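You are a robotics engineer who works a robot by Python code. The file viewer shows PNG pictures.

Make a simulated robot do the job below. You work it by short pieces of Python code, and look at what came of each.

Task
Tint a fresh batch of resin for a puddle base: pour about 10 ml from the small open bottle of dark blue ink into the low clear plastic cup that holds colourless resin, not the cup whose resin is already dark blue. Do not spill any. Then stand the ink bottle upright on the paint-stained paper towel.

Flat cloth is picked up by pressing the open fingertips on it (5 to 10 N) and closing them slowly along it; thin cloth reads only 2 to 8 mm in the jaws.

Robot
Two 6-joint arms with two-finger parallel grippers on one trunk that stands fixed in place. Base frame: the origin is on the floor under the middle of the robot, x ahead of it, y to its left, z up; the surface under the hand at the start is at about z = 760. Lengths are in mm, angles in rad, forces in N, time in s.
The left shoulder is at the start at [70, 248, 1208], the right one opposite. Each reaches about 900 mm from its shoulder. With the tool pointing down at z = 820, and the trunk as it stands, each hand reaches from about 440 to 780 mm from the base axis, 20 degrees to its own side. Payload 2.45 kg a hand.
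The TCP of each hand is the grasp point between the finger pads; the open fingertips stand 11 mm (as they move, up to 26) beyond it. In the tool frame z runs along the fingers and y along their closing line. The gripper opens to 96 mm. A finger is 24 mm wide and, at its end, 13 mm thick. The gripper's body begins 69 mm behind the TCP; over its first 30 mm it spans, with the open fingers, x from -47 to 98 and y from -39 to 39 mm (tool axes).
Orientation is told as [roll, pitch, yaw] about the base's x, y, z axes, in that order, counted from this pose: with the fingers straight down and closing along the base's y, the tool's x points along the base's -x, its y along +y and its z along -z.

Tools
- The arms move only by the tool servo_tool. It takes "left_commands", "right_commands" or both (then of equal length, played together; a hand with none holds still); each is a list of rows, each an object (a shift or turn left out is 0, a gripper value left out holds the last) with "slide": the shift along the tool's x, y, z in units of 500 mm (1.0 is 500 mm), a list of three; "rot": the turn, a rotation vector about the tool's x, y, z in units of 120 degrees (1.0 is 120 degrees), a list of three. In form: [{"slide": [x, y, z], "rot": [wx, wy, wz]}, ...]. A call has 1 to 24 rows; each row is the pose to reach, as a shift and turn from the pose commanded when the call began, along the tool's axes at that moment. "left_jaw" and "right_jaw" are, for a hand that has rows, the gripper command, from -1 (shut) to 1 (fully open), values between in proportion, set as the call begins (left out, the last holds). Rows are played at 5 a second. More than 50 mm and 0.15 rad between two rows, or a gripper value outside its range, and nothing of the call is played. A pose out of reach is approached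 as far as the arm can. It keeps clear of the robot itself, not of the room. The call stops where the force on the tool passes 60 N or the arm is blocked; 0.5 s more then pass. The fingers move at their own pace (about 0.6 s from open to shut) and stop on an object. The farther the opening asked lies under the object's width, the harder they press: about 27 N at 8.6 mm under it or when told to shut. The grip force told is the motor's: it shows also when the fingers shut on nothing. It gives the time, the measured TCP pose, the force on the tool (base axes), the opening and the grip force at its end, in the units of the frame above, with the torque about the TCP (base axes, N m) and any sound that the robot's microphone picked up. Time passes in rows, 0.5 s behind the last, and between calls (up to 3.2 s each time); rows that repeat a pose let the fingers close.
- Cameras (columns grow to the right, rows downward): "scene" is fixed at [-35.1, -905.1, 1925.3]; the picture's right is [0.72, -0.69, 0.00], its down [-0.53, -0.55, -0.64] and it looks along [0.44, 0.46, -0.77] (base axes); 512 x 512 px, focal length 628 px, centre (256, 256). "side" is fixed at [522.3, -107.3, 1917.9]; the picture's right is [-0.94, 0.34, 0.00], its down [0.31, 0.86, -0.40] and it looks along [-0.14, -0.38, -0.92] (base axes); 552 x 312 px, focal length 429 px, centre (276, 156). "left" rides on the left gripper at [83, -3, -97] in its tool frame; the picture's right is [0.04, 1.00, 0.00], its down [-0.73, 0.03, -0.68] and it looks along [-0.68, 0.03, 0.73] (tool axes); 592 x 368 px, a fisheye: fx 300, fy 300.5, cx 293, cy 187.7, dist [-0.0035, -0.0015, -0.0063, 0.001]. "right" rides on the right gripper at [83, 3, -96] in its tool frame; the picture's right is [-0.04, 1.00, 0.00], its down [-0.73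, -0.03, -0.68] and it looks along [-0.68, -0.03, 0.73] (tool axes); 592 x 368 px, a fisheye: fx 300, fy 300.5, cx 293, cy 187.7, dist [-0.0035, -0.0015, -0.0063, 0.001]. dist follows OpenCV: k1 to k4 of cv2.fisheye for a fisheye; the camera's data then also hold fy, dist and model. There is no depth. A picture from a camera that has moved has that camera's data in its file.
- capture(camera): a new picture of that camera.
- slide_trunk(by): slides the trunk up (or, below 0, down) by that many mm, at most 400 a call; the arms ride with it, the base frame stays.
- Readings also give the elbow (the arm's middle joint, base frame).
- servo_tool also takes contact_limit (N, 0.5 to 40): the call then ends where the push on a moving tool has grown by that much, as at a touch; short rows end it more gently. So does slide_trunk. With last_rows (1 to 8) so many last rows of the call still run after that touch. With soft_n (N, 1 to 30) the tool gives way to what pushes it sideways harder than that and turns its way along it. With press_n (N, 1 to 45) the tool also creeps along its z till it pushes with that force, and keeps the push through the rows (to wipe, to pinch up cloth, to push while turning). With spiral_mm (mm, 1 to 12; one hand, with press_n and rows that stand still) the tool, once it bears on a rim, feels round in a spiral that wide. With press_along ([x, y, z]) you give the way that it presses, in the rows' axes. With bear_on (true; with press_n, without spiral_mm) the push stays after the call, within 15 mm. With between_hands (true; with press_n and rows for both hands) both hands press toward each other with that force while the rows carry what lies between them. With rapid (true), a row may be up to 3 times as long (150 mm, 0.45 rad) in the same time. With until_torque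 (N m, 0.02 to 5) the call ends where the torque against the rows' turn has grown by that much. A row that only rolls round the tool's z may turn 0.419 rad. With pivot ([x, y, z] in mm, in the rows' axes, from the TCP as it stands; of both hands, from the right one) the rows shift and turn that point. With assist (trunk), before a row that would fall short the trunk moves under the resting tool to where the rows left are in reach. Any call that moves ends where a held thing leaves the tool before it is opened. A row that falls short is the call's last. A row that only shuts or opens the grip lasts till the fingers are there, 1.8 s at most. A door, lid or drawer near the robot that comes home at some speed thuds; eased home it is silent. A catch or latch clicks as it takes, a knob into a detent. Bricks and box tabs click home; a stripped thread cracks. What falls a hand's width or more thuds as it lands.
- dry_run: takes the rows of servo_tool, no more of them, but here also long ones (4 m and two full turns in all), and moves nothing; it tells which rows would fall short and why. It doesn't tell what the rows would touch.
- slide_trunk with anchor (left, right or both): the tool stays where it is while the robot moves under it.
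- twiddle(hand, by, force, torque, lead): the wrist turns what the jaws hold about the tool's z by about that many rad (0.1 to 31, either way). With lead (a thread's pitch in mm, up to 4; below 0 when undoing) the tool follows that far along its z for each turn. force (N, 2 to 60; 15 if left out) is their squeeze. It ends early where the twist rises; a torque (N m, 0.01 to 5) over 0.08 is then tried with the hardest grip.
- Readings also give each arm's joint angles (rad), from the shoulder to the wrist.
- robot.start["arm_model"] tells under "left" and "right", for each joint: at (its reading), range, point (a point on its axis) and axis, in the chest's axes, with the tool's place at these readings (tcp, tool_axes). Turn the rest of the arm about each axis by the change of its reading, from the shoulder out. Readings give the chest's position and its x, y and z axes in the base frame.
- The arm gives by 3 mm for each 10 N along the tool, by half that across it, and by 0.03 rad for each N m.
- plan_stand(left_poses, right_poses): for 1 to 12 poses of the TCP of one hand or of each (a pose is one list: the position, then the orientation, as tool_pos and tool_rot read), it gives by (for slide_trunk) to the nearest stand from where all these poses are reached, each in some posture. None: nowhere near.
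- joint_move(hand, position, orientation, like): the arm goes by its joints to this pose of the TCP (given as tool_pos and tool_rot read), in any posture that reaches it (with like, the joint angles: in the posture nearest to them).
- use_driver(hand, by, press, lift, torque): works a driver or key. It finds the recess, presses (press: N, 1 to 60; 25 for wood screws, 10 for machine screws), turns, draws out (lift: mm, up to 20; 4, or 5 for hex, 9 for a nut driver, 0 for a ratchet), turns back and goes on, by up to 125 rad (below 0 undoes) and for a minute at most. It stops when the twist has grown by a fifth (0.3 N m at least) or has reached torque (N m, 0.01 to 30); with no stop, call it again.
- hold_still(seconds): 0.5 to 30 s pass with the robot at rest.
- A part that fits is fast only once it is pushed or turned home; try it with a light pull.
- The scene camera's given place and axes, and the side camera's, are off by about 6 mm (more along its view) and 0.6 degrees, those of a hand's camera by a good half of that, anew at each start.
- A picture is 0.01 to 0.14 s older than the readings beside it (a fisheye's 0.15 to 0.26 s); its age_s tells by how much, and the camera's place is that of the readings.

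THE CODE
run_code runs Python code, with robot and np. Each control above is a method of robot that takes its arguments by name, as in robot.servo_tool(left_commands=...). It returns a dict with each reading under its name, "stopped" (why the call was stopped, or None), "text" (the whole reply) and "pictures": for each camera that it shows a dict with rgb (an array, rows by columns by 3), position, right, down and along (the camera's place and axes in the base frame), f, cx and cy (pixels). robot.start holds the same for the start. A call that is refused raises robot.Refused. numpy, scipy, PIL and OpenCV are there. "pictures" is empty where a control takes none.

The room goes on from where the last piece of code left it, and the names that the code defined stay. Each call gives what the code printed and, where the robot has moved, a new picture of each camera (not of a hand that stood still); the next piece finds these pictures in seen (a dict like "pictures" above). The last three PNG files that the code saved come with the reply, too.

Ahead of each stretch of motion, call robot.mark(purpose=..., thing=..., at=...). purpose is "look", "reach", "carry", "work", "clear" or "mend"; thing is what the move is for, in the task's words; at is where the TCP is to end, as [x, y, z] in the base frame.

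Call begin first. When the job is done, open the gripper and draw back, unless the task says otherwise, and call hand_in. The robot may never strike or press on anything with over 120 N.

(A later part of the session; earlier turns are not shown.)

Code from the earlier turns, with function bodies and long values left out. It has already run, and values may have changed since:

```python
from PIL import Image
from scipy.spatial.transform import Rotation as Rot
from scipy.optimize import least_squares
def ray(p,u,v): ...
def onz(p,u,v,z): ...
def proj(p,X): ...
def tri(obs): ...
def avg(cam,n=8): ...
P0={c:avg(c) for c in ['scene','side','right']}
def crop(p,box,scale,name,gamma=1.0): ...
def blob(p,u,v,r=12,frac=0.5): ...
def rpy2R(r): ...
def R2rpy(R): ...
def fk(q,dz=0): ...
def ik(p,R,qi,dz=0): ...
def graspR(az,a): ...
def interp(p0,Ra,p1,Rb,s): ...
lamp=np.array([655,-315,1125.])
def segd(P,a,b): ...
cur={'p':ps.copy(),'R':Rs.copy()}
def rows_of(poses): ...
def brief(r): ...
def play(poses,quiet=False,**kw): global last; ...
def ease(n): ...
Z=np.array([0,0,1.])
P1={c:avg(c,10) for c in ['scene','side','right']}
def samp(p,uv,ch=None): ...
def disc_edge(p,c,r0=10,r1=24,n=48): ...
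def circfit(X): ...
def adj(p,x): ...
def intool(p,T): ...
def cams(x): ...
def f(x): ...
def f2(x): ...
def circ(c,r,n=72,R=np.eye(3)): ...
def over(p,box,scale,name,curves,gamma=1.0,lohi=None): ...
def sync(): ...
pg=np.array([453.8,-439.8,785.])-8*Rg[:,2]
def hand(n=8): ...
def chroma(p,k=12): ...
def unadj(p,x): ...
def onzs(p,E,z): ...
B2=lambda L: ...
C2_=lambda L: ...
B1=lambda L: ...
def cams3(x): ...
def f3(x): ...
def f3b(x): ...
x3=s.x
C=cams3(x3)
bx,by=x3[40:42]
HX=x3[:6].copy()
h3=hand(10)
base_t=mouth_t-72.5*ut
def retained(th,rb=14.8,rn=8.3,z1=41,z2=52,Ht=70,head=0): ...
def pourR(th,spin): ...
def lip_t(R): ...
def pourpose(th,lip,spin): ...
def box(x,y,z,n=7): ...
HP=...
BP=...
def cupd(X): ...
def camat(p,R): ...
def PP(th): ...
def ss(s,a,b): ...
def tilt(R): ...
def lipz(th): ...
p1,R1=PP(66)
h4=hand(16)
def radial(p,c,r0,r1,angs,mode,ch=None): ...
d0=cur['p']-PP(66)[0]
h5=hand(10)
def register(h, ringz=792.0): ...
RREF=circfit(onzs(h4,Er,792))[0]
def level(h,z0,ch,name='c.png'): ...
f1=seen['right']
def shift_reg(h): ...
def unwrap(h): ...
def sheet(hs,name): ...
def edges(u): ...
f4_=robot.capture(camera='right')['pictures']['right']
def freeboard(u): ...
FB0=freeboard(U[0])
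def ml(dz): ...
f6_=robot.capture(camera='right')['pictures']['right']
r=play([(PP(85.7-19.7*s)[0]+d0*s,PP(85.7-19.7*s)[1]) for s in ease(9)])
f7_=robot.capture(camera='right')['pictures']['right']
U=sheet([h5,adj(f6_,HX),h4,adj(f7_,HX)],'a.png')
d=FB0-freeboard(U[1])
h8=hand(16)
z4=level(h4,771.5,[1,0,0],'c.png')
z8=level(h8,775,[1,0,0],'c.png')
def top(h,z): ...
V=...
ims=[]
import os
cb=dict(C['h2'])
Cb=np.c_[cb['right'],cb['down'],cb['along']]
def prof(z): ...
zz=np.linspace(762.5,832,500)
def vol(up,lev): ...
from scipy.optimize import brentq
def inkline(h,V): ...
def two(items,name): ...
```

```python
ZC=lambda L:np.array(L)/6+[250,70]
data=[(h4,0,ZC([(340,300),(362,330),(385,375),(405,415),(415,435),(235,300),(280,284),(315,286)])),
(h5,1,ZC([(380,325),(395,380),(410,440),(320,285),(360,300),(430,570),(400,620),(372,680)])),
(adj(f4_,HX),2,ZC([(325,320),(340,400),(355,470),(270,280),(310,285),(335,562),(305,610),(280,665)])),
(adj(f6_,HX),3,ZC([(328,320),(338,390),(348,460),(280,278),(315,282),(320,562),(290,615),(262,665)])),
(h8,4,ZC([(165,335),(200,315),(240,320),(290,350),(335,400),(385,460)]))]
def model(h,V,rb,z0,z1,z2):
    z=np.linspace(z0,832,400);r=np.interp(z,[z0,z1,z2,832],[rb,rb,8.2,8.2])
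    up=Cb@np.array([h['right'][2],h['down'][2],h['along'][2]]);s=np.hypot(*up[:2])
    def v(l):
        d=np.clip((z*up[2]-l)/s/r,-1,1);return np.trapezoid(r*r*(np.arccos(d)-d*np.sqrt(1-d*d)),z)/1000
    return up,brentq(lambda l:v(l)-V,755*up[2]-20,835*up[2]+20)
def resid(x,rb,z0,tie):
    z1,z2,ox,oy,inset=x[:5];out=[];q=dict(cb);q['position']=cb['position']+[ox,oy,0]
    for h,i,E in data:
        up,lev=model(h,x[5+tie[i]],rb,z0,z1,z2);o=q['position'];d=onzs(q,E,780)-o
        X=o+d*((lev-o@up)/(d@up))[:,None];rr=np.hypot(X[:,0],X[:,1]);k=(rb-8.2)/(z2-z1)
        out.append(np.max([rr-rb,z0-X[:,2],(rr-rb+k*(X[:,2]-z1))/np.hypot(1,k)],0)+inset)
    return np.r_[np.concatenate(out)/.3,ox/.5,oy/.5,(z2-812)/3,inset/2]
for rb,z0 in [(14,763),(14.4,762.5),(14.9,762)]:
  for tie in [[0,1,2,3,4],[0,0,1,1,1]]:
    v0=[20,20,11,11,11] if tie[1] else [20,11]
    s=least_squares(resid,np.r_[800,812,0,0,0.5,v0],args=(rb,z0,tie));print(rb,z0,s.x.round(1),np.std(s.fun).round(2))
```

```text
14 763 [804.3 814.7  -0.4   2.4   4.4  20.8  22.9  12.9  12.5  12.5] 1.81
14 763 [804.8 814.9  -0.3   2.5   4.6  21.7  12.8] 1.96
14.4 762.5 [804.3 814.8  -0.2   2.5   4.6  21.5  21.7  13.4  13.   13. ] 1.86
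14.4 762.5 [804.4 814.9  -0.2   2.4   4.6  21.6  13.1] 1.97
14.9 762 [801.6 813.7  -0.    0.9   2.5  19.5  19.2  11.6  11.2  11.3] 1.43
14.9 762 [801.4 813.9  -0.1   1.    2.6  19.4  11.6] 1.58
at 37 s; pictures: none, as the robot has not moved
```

```python
ths=list(66+21*ease(11))+[87]*4+list(87-21*ease(9))
robot.mark(purpose='work',thing='pour the last of the 10 ml of ink into the clear cup',at=p1.tolist())
r=play([(PP(t)[0]+d0*(87-t)/21,PP(t)[1]) for t in ths])
h9=hand(8)
for ch in [[1,-.5,-.5],[1,0,0]]:
    z4=level(h4,771.5,ch,'c.png');z9=level(h9,775.5,ch,'c.png');print(ml(z9-z4))
U=sheet([h4,h8,h9],'a.png');print([edges(u) for u in U])
crop(h9,(60,0,380,220),3,'b.png',0.7)
```

```text
{'stopped': None, 'time_s': 41.8, 'right_tool_pos': [511.5, -461.4, 839.0], 'right_tool_rot': [0.888, 0.109, 3.141], 'right_wrist_force': [-0.1, 1.2, -0.3], 'right_wrist_torque': [-0.01, -0.02, 0.0], 'right_opening': 32.8, 'right_finger_force': 26.0, 'right_joint angles': [1.848, 0.15, 0.0, 1.77, -1.742, -0.918, -1.529], 'chest position': [6.5, 0.3, 1207.0]}
reg [-0.04   0.132  0.032  0.001  0.     0.001] free z,r 772.52 28.31 res 0.1 far-edge z 772.01
reg [-1.136 -0.681 -0.583  0.001  0.005 -0.002] free z,r 776.58 29.46 res 0.21 far-edge z 776.41
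11.665780572692798
reg [-0.04   0.132  0.032  0.001  0.     0.001] free z,r 772.54 28.18 res 0.14 far-edge z 771.88
reg [-1.136 -0.681 -0.583  0.001  0.005 -0.002] free z,r 776.47 29.01 res 0.25 far-edge z 775.82
10.393052785829598
[[771.6, 772.1, 772.4, 772.1, 772.2, 771.6], [774.5, 775.2, 775.5, 775.3, 775.4, 775.1], [775.6, 776.2, 776.7, 776.2, 776.3, 775.9]]
at 42 s; pictures: scene, side, c.png, a.png, b.png
```

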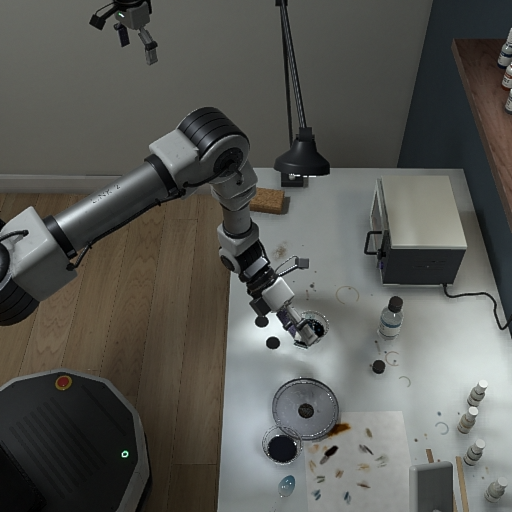

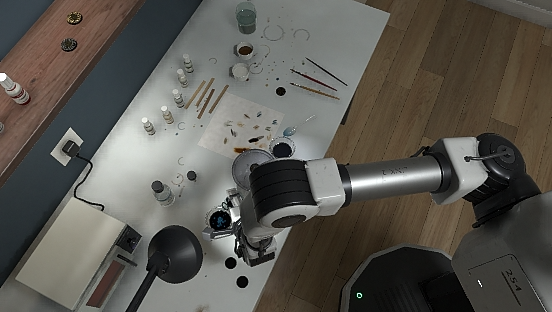

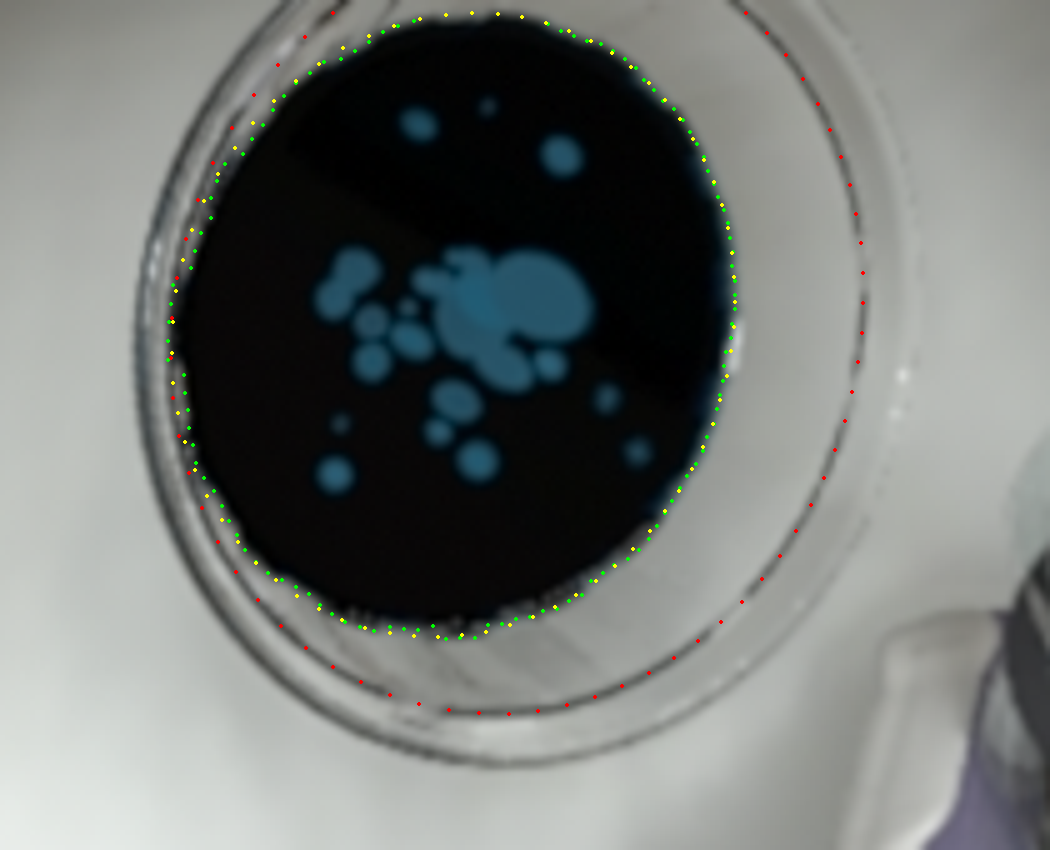

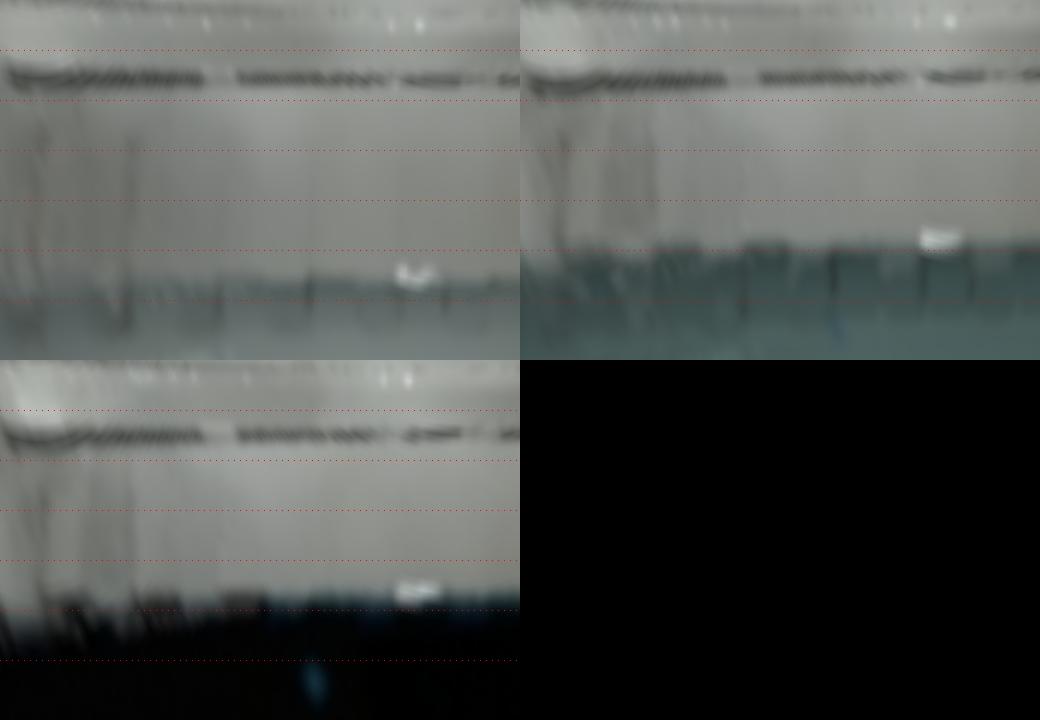

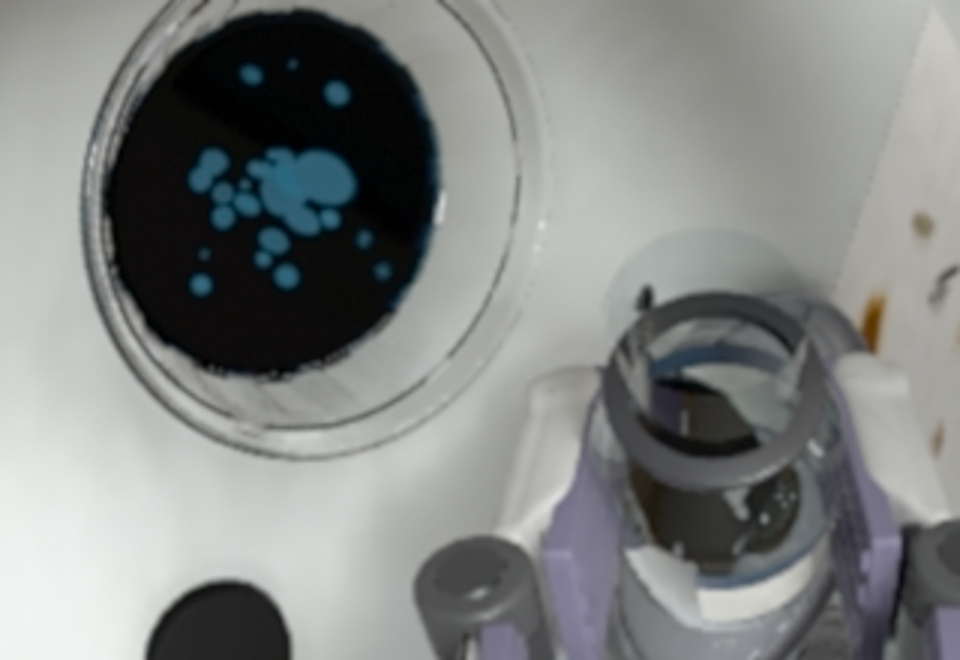

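```python
sdb=adj(P1['side'],x3[12:18])
TW=onzs(sdb,np.array([(322,82),(735,238),(122,452)])/7+[180,80],760);print(TW,(TW[1]+TW[2])/2)
Rp=graspR(-80,30);spot=np.array([445,-700,0.])
pput=spot-Rp@base_t;pput[2]=pg[2]+1
ph=pput+7*Z
pa,Ra=cur['p'].copy(),cur['R'].copy()
path=[]
for s in np.linspace(0,1,25)[1:]:
    p=pa.copy();p[0]+=(ph-pa)[0]*ss(s,.05,.8);p[1]+=(ph-pa)[1]*ss(s,.2,.93);p[2]+=6*ss(s,0,.25)+(ph[2]-pa[2]-6)*ss(s,.6,1)
    path.append((p,interp(pa,Ra,ph,Rp,ss(s,0,.66))[1]))
q=np.array(last['right_joint angles']);Rl=Ra
def cyl(X,c,r,zt): return np.hypot(np.maximum(np.hypot(X[:,0]-c[0],X[:,1]-c[1])-r,0),np.maximum(X[:,2]-zt,0)).min()
for p,R in path:
    q,e=ik(p,R,q);pts=fk(q)[2];X=np.vstack([HP,BP])@R.T+p
    print(p.round(),round(tilt(R)),round(Rot.from_matrix(Rl.T@R).magnitude(),3),'cup',round(cupd(X)),'lid',round(cyl(X,(422,-563),70,772)),'blue',round(cyl(X,(328,-588),40,796)),q.round(2),round(segd(lamp,pts[3],pts[5])));Rl=R
print(robot.dry_run(right_commands=rows_of(path))['text'])
```

```text
[[ 424.765 -842.867  760.   ]
 [ 277.419 -705.285  760.   ]
 [ 558.694 -695.604  760.   ]] [ 418.056 -700.445  760.   ]
[ 510. -461.  840.] 65 0.016 cup 8 lid 56 blue 154 [ 1.84  0.15  0.    1.75 -1.73 -0.92 -1.53] 186
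[ 509. -461.  841.] 63 0.045 cup 9 lid 57 blue 153 [ 1.84  0.15  0.    1.76 -1.74 -0.92 -1.47] 187
[ 508. -461.  842.] 60 0.07 cup 12 lid 58 blue 152 [ 1.84  0.15  0.    1.77 -1.76 -0.93 -1.39] 189
[ 505. -461.  844.] 56 0.09 cup 15 lid 58 blue 150 [ 1.85  0.15  0.    1.79 -1.78 -0.94 -1.27] 192
[ 502. -462.  845.] 51 0.107 cup 17 lid 57 blue 147 [ 1.85  0.15  0.    1.81 -1.81 -0.95 -1.14] 195
[ 498. -465.  845.] 45 0.119 cup 21 lid 55 blue 141 [ 1.85  0.16  0.    1.82 -1.84 -0.97 -0.99] 199
[ 493. -472.  845.] 39 0.127 cup 26 lid 51 blue 132 [ 1.84  0.18  0.    1.84 -1.89 -0.99 -0.84] 203
[ 488. -482.  845.] 33 0.131 cup 34 lid 46 blue 122 [ 1.84  0.21  0.    1.85 -1.94 -1.02 -0.68] 208
[ 483. -495.  845.] 27 0.13 cup 38 lid 42 blue 111 [ 1.83  0.25  0.    1.86 -1.99 -1.05 -0.54] 214
[ 478. -510.  845.] 21 0.126 cup 45 lid 40 blue 99 [ 1.83  0.3   0.    1.87 -2.04 -1.08 -0.41] 221
[ 472. -528.  845.] 15 0.117 cup 56 lid 40 blue 88 [ 1.83  0.35  0.    1.87 -2.09 -1.11 -0.3 ] 231
[ 467. -546.  845.] 10 0.104 cup 60 lid 41 blue 79 [ 1.83  0.41  0.    1.87 -2.14 -1.14 -0.21] 242
[ 462. -566.  845.] 6 0.087 cup 65 lid 42 blue 72 [ 1.82  0.47  0.    1.86 -2.19 -1.16 -0.14] 255
[ 457. -586.  845.] 3 0.066 cup 74 lid 43 blue 65 [ 1.83  0.53  0.    1.84 -2.23 -1.17 -0.1 ] 269
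[ 453. -605.  845.] 1 0.041 cup 85 lid 43 blue 60 [ 1.83  0.58  0.    1.82 -2.28 -1.18 -0.09] 284
[ 449. -624.  842.] 0 0.011 cup 94 lid 40 blue 55 [ 1.82  0.63  0.    1.8  -2.32 -1.17 -0.1 ] 298
[ 446. -642.  837.] 0 0.0 cup 101 lid 35 blue 45 [ 1.81  0.68  0.    1.76 -2.35 -1.15 -0.12] 311
[ 444. -657.  830.] 0 0.0 cup 106 lid 34 blue 37 [ 1.79  0.7   0.    1.72 -2.38 -1.13 -0.14] 322
[ 444. -671.  823.] 0 0.0 cup 109 lid 38 blue 31 [ 1.77  0.72  0.    1.68 -2.39 -1.1  -0.14] 330
[ 444. -682.  815.] 0 0.0 cup 113 lid 37 blue 28 [ 1.74  0.73  0.    1.64 -2.4  -1.08 -0.15] 335
[ 444. -689.  808.] 0 0.0 cup 115 lid 30 blue 26 [ 1.72  0.73  0.    1.61 -2.4  -1.05 -0.14] 338
[ 444. -692.  802.] 0 0.0 cup 115 lid 24 blue 23 [ 1.7   0.73  0.    1.58 -2.4  -1.04 -0.14] 339
[ 444. -693.  798.] 0 0.0 cup 115 lid 20 blue 21 [ 1.68  0.72  0.    1.57 -2.4  -1.03 -0.13] 338
[ 444. -693.  797.] 0 0.0 cup 114 lid 19 blue 21 [ 1.68  0.72  0.    1.57 -2.4  -1.03 -0.13] 337
every row is in reach
at 42 s; pictures: scene, side
```

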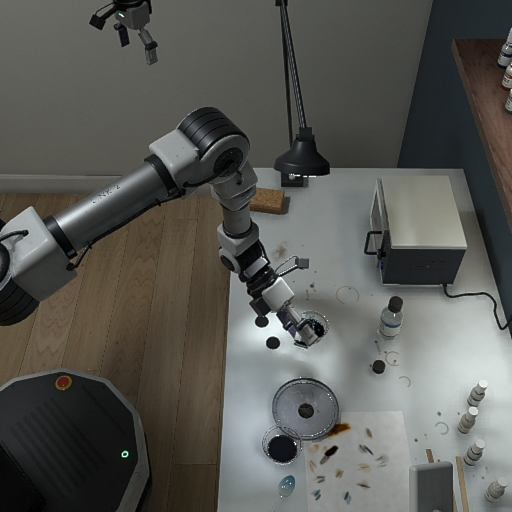

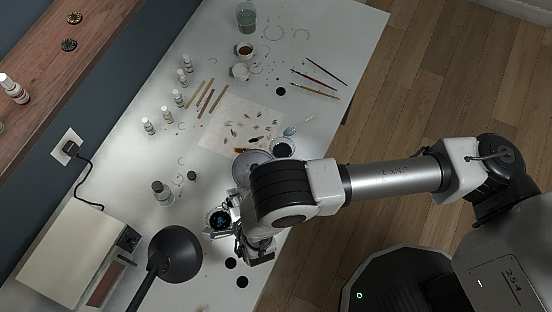

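```python
Rp=graspR(-87,30);spot=np.array([450,-703,0.])
pput=spot-Rp@base_t;pput[2]=pg[2]+1
ph=pput+7*Z
path=[]
for s in np.linspace(0,1,25)[1:]:
    p=pa.copy();p[0]+=(ph-pa)[0]*ss(s,.05,.8);p[1]+=(ph-pa)[1]*ss(s,.2,.93);p[2]+=6*ss(s,0,.25)+(ph[2]-pa[2]-6)*ss(s,.6,1)
    path.append((p,interp(pa,Ra,ph,Rp,ss(s,0,.72))[1]))
print(min(cupd(np.vstack([HP,BP])@R.T+p) for p,R in path),min(cyl(np.vstack([HP,BP])@R.T+p,(328,-588),40,796) for p,R in path))
robot.mark(purpose='carry',thing='ink bottle, to the paint-stained paper towel',at=pput.tolist())
r=play(path)
if not r['stopped']:
    r=play([(ph-d*Z,Rp) for d in [2,4,5.5,6.5,7.5,8.5,9.5,10.5,11.5]],contact_limit=3)
    print(r['text']);print(tilt(rpy2R(r['right_tool_rot'])))
```

```text
7.802167292883815 37.978908158603645
{'stopped': None, 'time_s': 47.8, 'right_tool_pos': [452.3, -693.5, 796.4], 'right_tool_rot': [0.0, 1.051, 1.632], 'right_wrist_force': [-0.1, 0.9, -0.8], 'right_wrist_torque': [0.01, 0.0, -0.02], 'right_opening': 32.8, 'right_finger_force': 26.3, 'right_joint angles': [1.669, 0.668, 0.0, 1.503, -2.215, -1.007, -0.171], 'chest position': [5.7, -2.5, 1207.5]}
{'stopped': "stopped in row 7 (right hand): the force on the tool changed by as much as was asked; the commanded pose now lies on the row's line, as far along as the tool got", 'time_s': 49.8, 'right_tool_pos': [451.3, -695.1, 789.7], 'right_tool_rot': [0.0, 1.051, 1.634], 'right_wrist_force': [-0.2, -0.3, 3.2], 'right_wrist_torque': [-0.01, 0.03, 0.0], 'right_opening': 32.8, 'right_finger_force': 25.7, 'right_joint angles': [1.642, 0.658, 0.0, 1.482, -2.208, -0.995, -0.161], 'chest position': [5.4, -2.2, 1207.5]}
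time_s: 49.8
left_tool_pos: [680.6, 247.2, 1096.7]
left_tool_rot: [0.001, 0.001, -0.001]
left_wrist_force: [-0.3, 0.6, 0.5]
left_wrist_torque: [-0.01, -0.01, -0.02]
left_opening: 96.2
left_finger_force: 0.1
left_joint angles: [2.243, 0.0, 0.0, 1.14, 0.0, -1.101, 0.0]
left_elbow: [386.8, 247.0, 1415.5]
right_tool_pos: [451.3, -695.1, 789.7]
right_tool_rot: [0.0, 1.051, 1.634]
right_wrist_force: [-0.2, -0.3, 3.2]
right_wrist_torque: [-0.01, 0.03, 0.0]
right_opening: 32.8
right_finger_force: 25.7
right_joint angles: [1.642, 0.658, 0.0, 1.482, -2.208, -0.995, -0.161]
right_elbow: [369.2, -478.9, 1197.8]
right joints allow a turn about the tool's z of: [3.142, -2.793]
trunk travel left (down, up): [-692.0, 148.0]
chest position: [5.4, -2.2, 1207.5]
chest axes: [[1.0, 0.0, -0.0042], [0.0, 1.0, 0.0011], [0.0042, -0.0011, 1.0]]
stopped in row 7 (right hand): the force on the tool changed by as much as was asked; the commanded pose now lies on the row's line, as far along as the tool got
0.21786426825060984
at 50 s; pictures: scene, right, side
```

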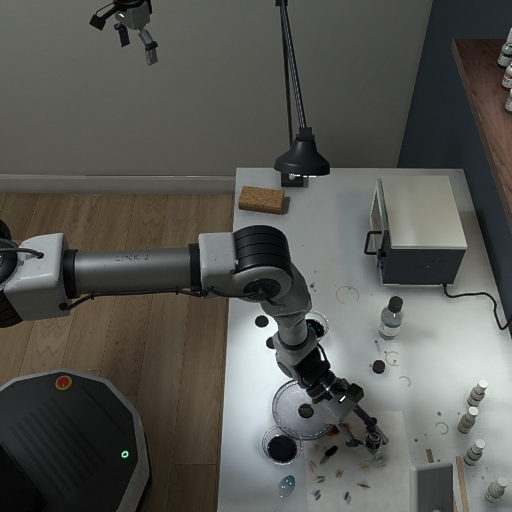

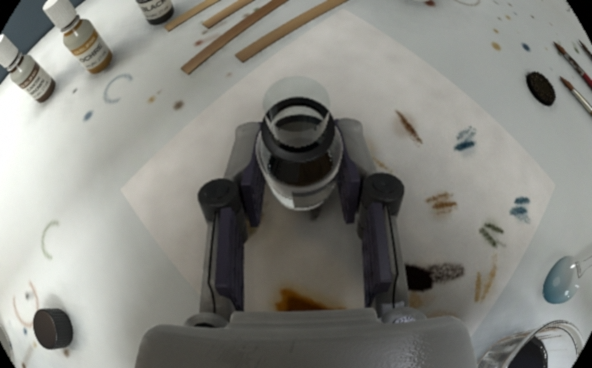

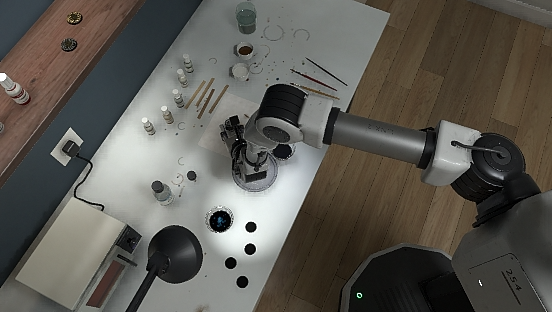

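```python
h10=hand(12)
ims=[]
for h,zl in [(h3,[795.3]),(h10,[783.5,780.5,777.5])]:
    q=dict(cb);q['rgb']=h['rgb']
    over(q,(250,70,350,215),6,'t.png',[circ([0,0,z],14.43,40) for z in zl],0.5);ims.append(np.array(Image.open('t.png')))
os.remove('t.png');Image.fromarray(np.hstack(ims)).save('a.png')
```

```text
at 50 s; pictures: a.png
```

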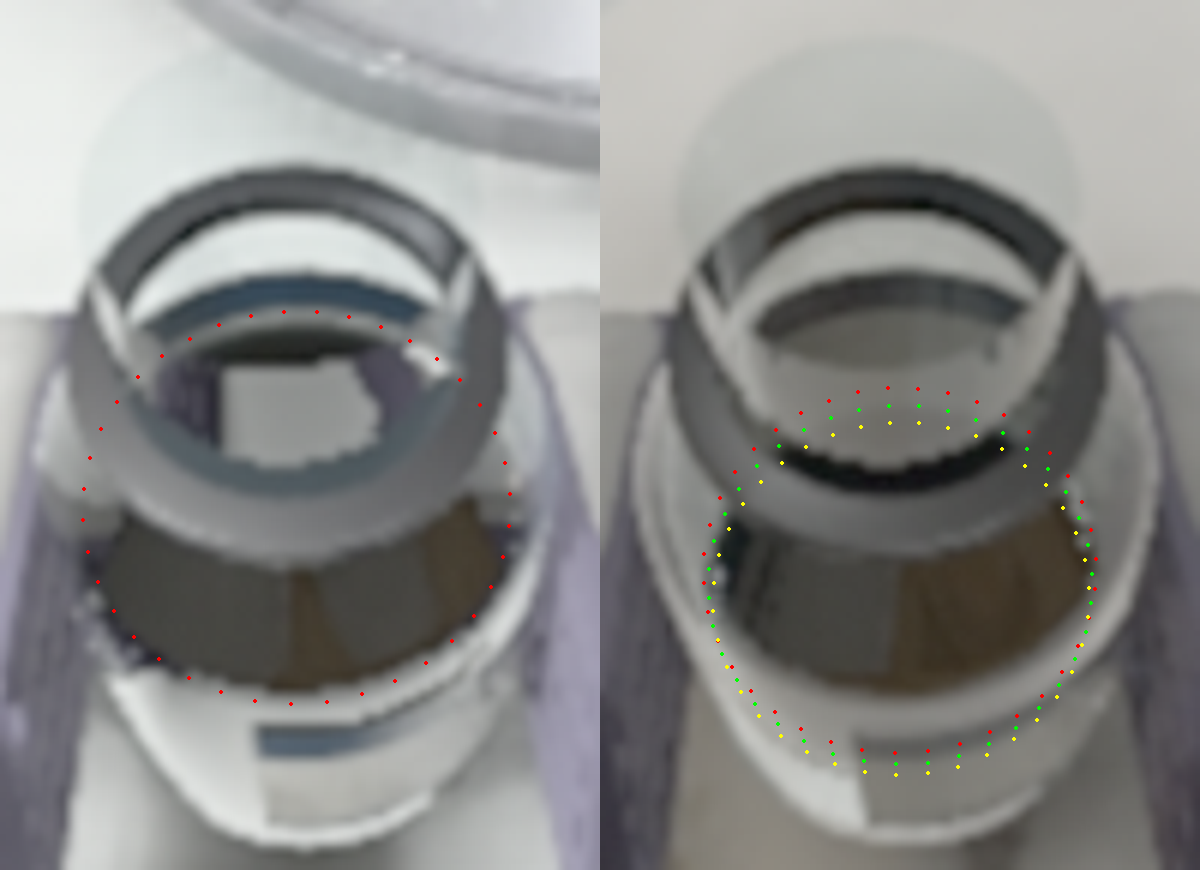

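```python
p0_,R_=cur['p'].copy(),cur['R'].copy();Hh=np.r_[R_[:2,2],0];Hh/=np.linalg.norm(Hh)
pend=p0_-95*Hh+120*Z
robot.mark(purpose='clear',thing='ink bottle on the paper towel',at=pend.tolist())
r=play([(p0_,R_)],right_jaw=0.35)
if r['right_opening']>52:
    r=play([(p0_-95*Hh*ss(s,0,.85)+120*Z*ss(s,0.05,1),R_) for s in np.linspace(0,1,12)[1:]])
PE={c:avg(c,6) for c in ['scene','side']}
def pair(a,b,box,sc_,name):
    ims=[]
    for p in (a,b):
        crop(p,box,sc_,'t.png',0.8);ims.append(np.array(Image.open('t.png')))
    os.remove('t.png');Image.fromarray(np.hstack(ims)).save(name)
pair(P0['scene'],PE['scene'],(240,290,420,500),4,'a.png');pair(P1['side'],PE['side'],(185,90,305,250),6,'b.png')
```

```text
{'stopped': None, 'time_s': 50.6, 'right_tool_pos': [451.3, -695.4, 790.4], 'right_tool_rot': [0.002, 1.051, 1.634], 'right_wrist_force': [-0.6, 1.2, 0.0], 'right_wrist_torque': [0.03, 0.0, 0.03], 'right_opening': 64.5, 'right_finger_force': 0.0, 'right_joint angles': [1.642, 0.66, 0.0, 1.482, -2.21, -0.993, -0.162], 'chest position': [5.6, -2.3, 1207.5]}
{'stopped': None, 'time_s': 53.1, 'right_tool_pos': [446.5, -600.0, 911.2], 'right_tool_rot': [0.0, 1.044, 1.63], 'right_wrist_force': [-0.7, -0.6, 0.4], 'right_wrist_torque': [0.01, 0.0, 0.02], 'right_opening': 64.5, 'right_finger_force': 0.1, 'right_joint angles': [2.037, 0.627, 0.0, 1.936, -2.133, -1.255, -0.18], 'chest position': [5.5, -2.3, 1207.5]}
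at 53 s; pictures: scene, right, side, a.png, b.png
```

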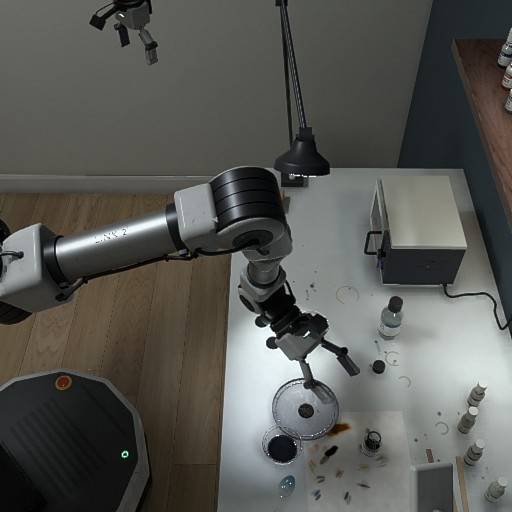

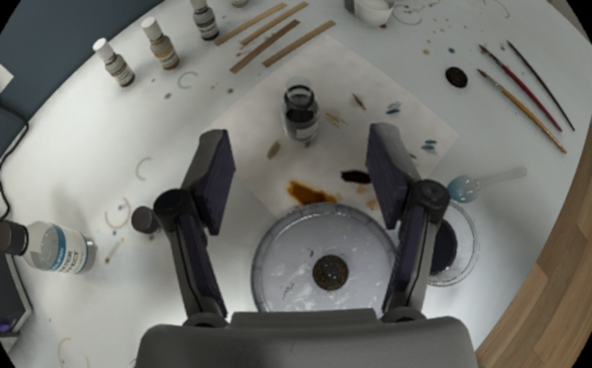

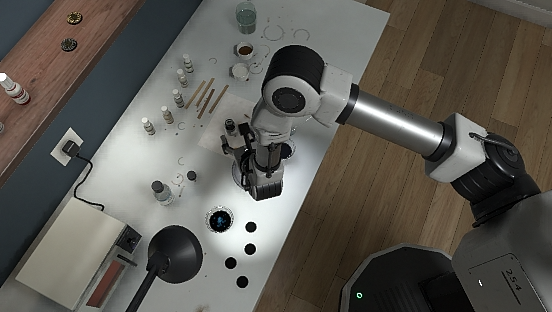

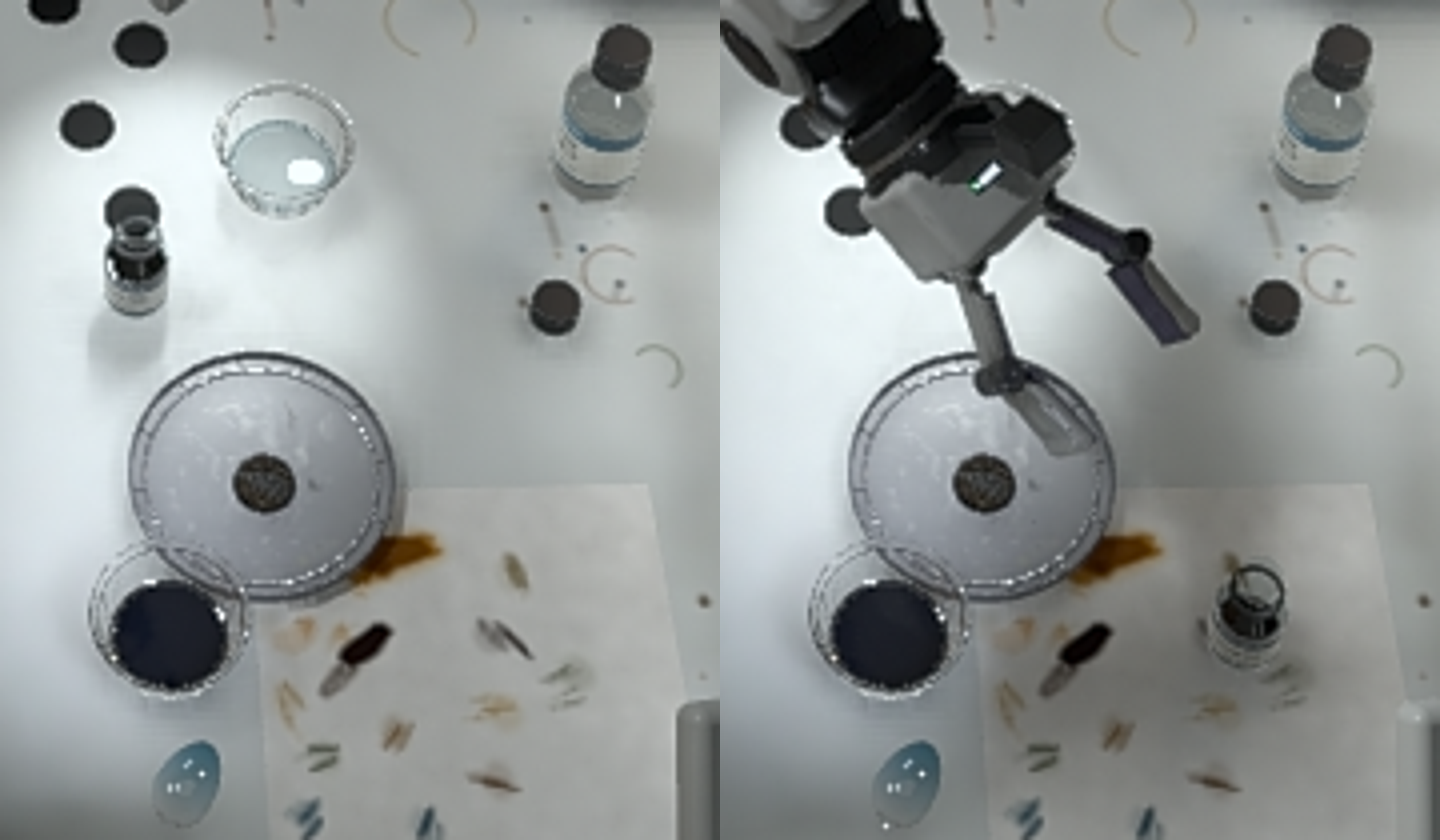

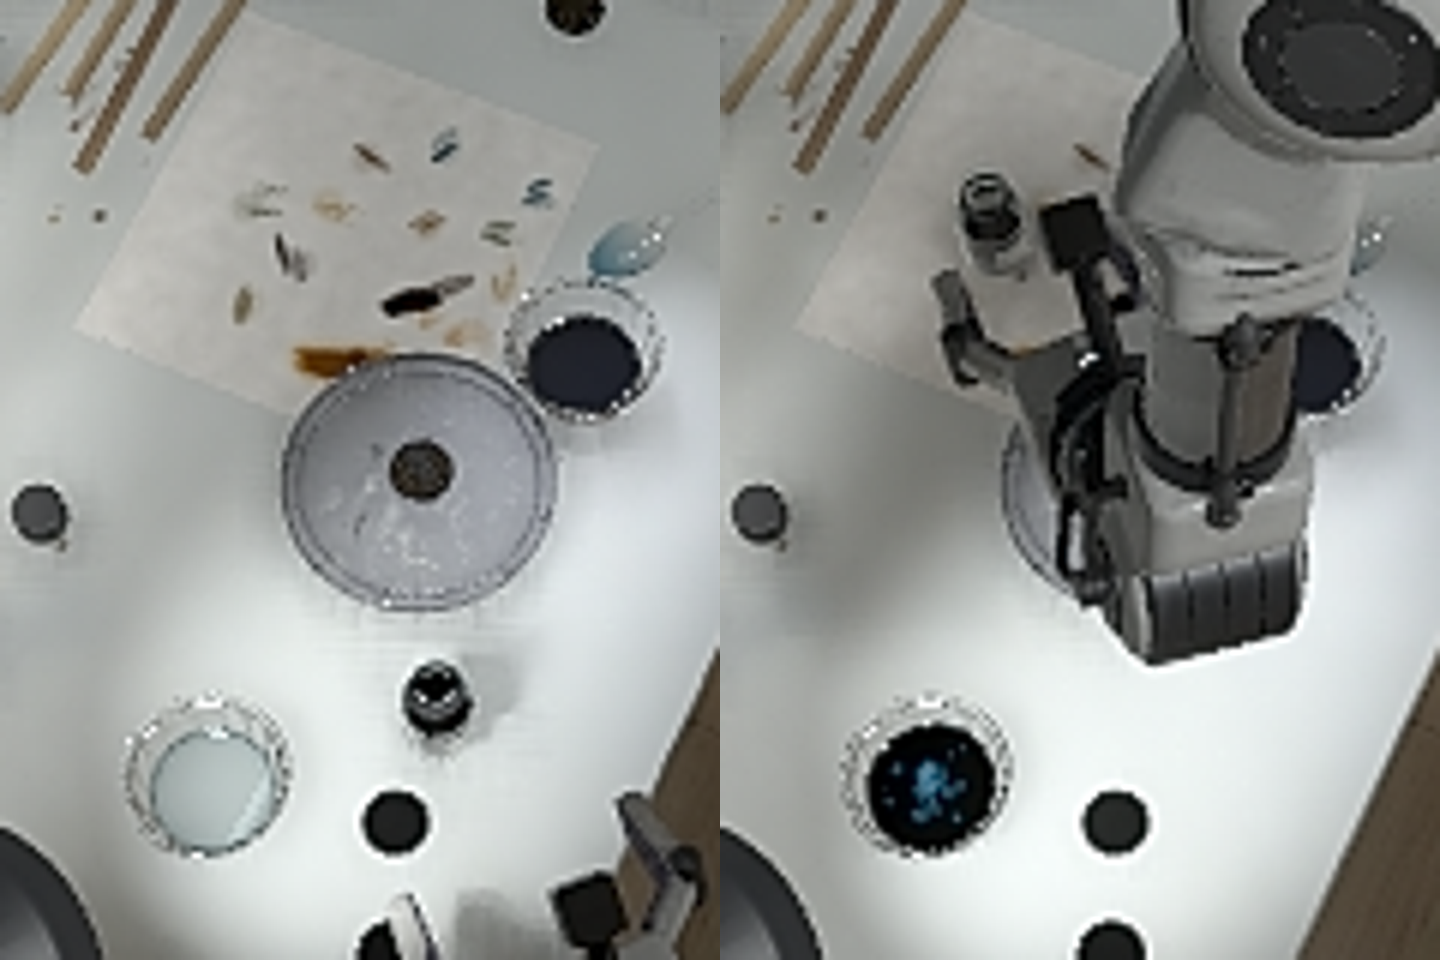

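Request:
hand_in()

```text
Handed in.
```

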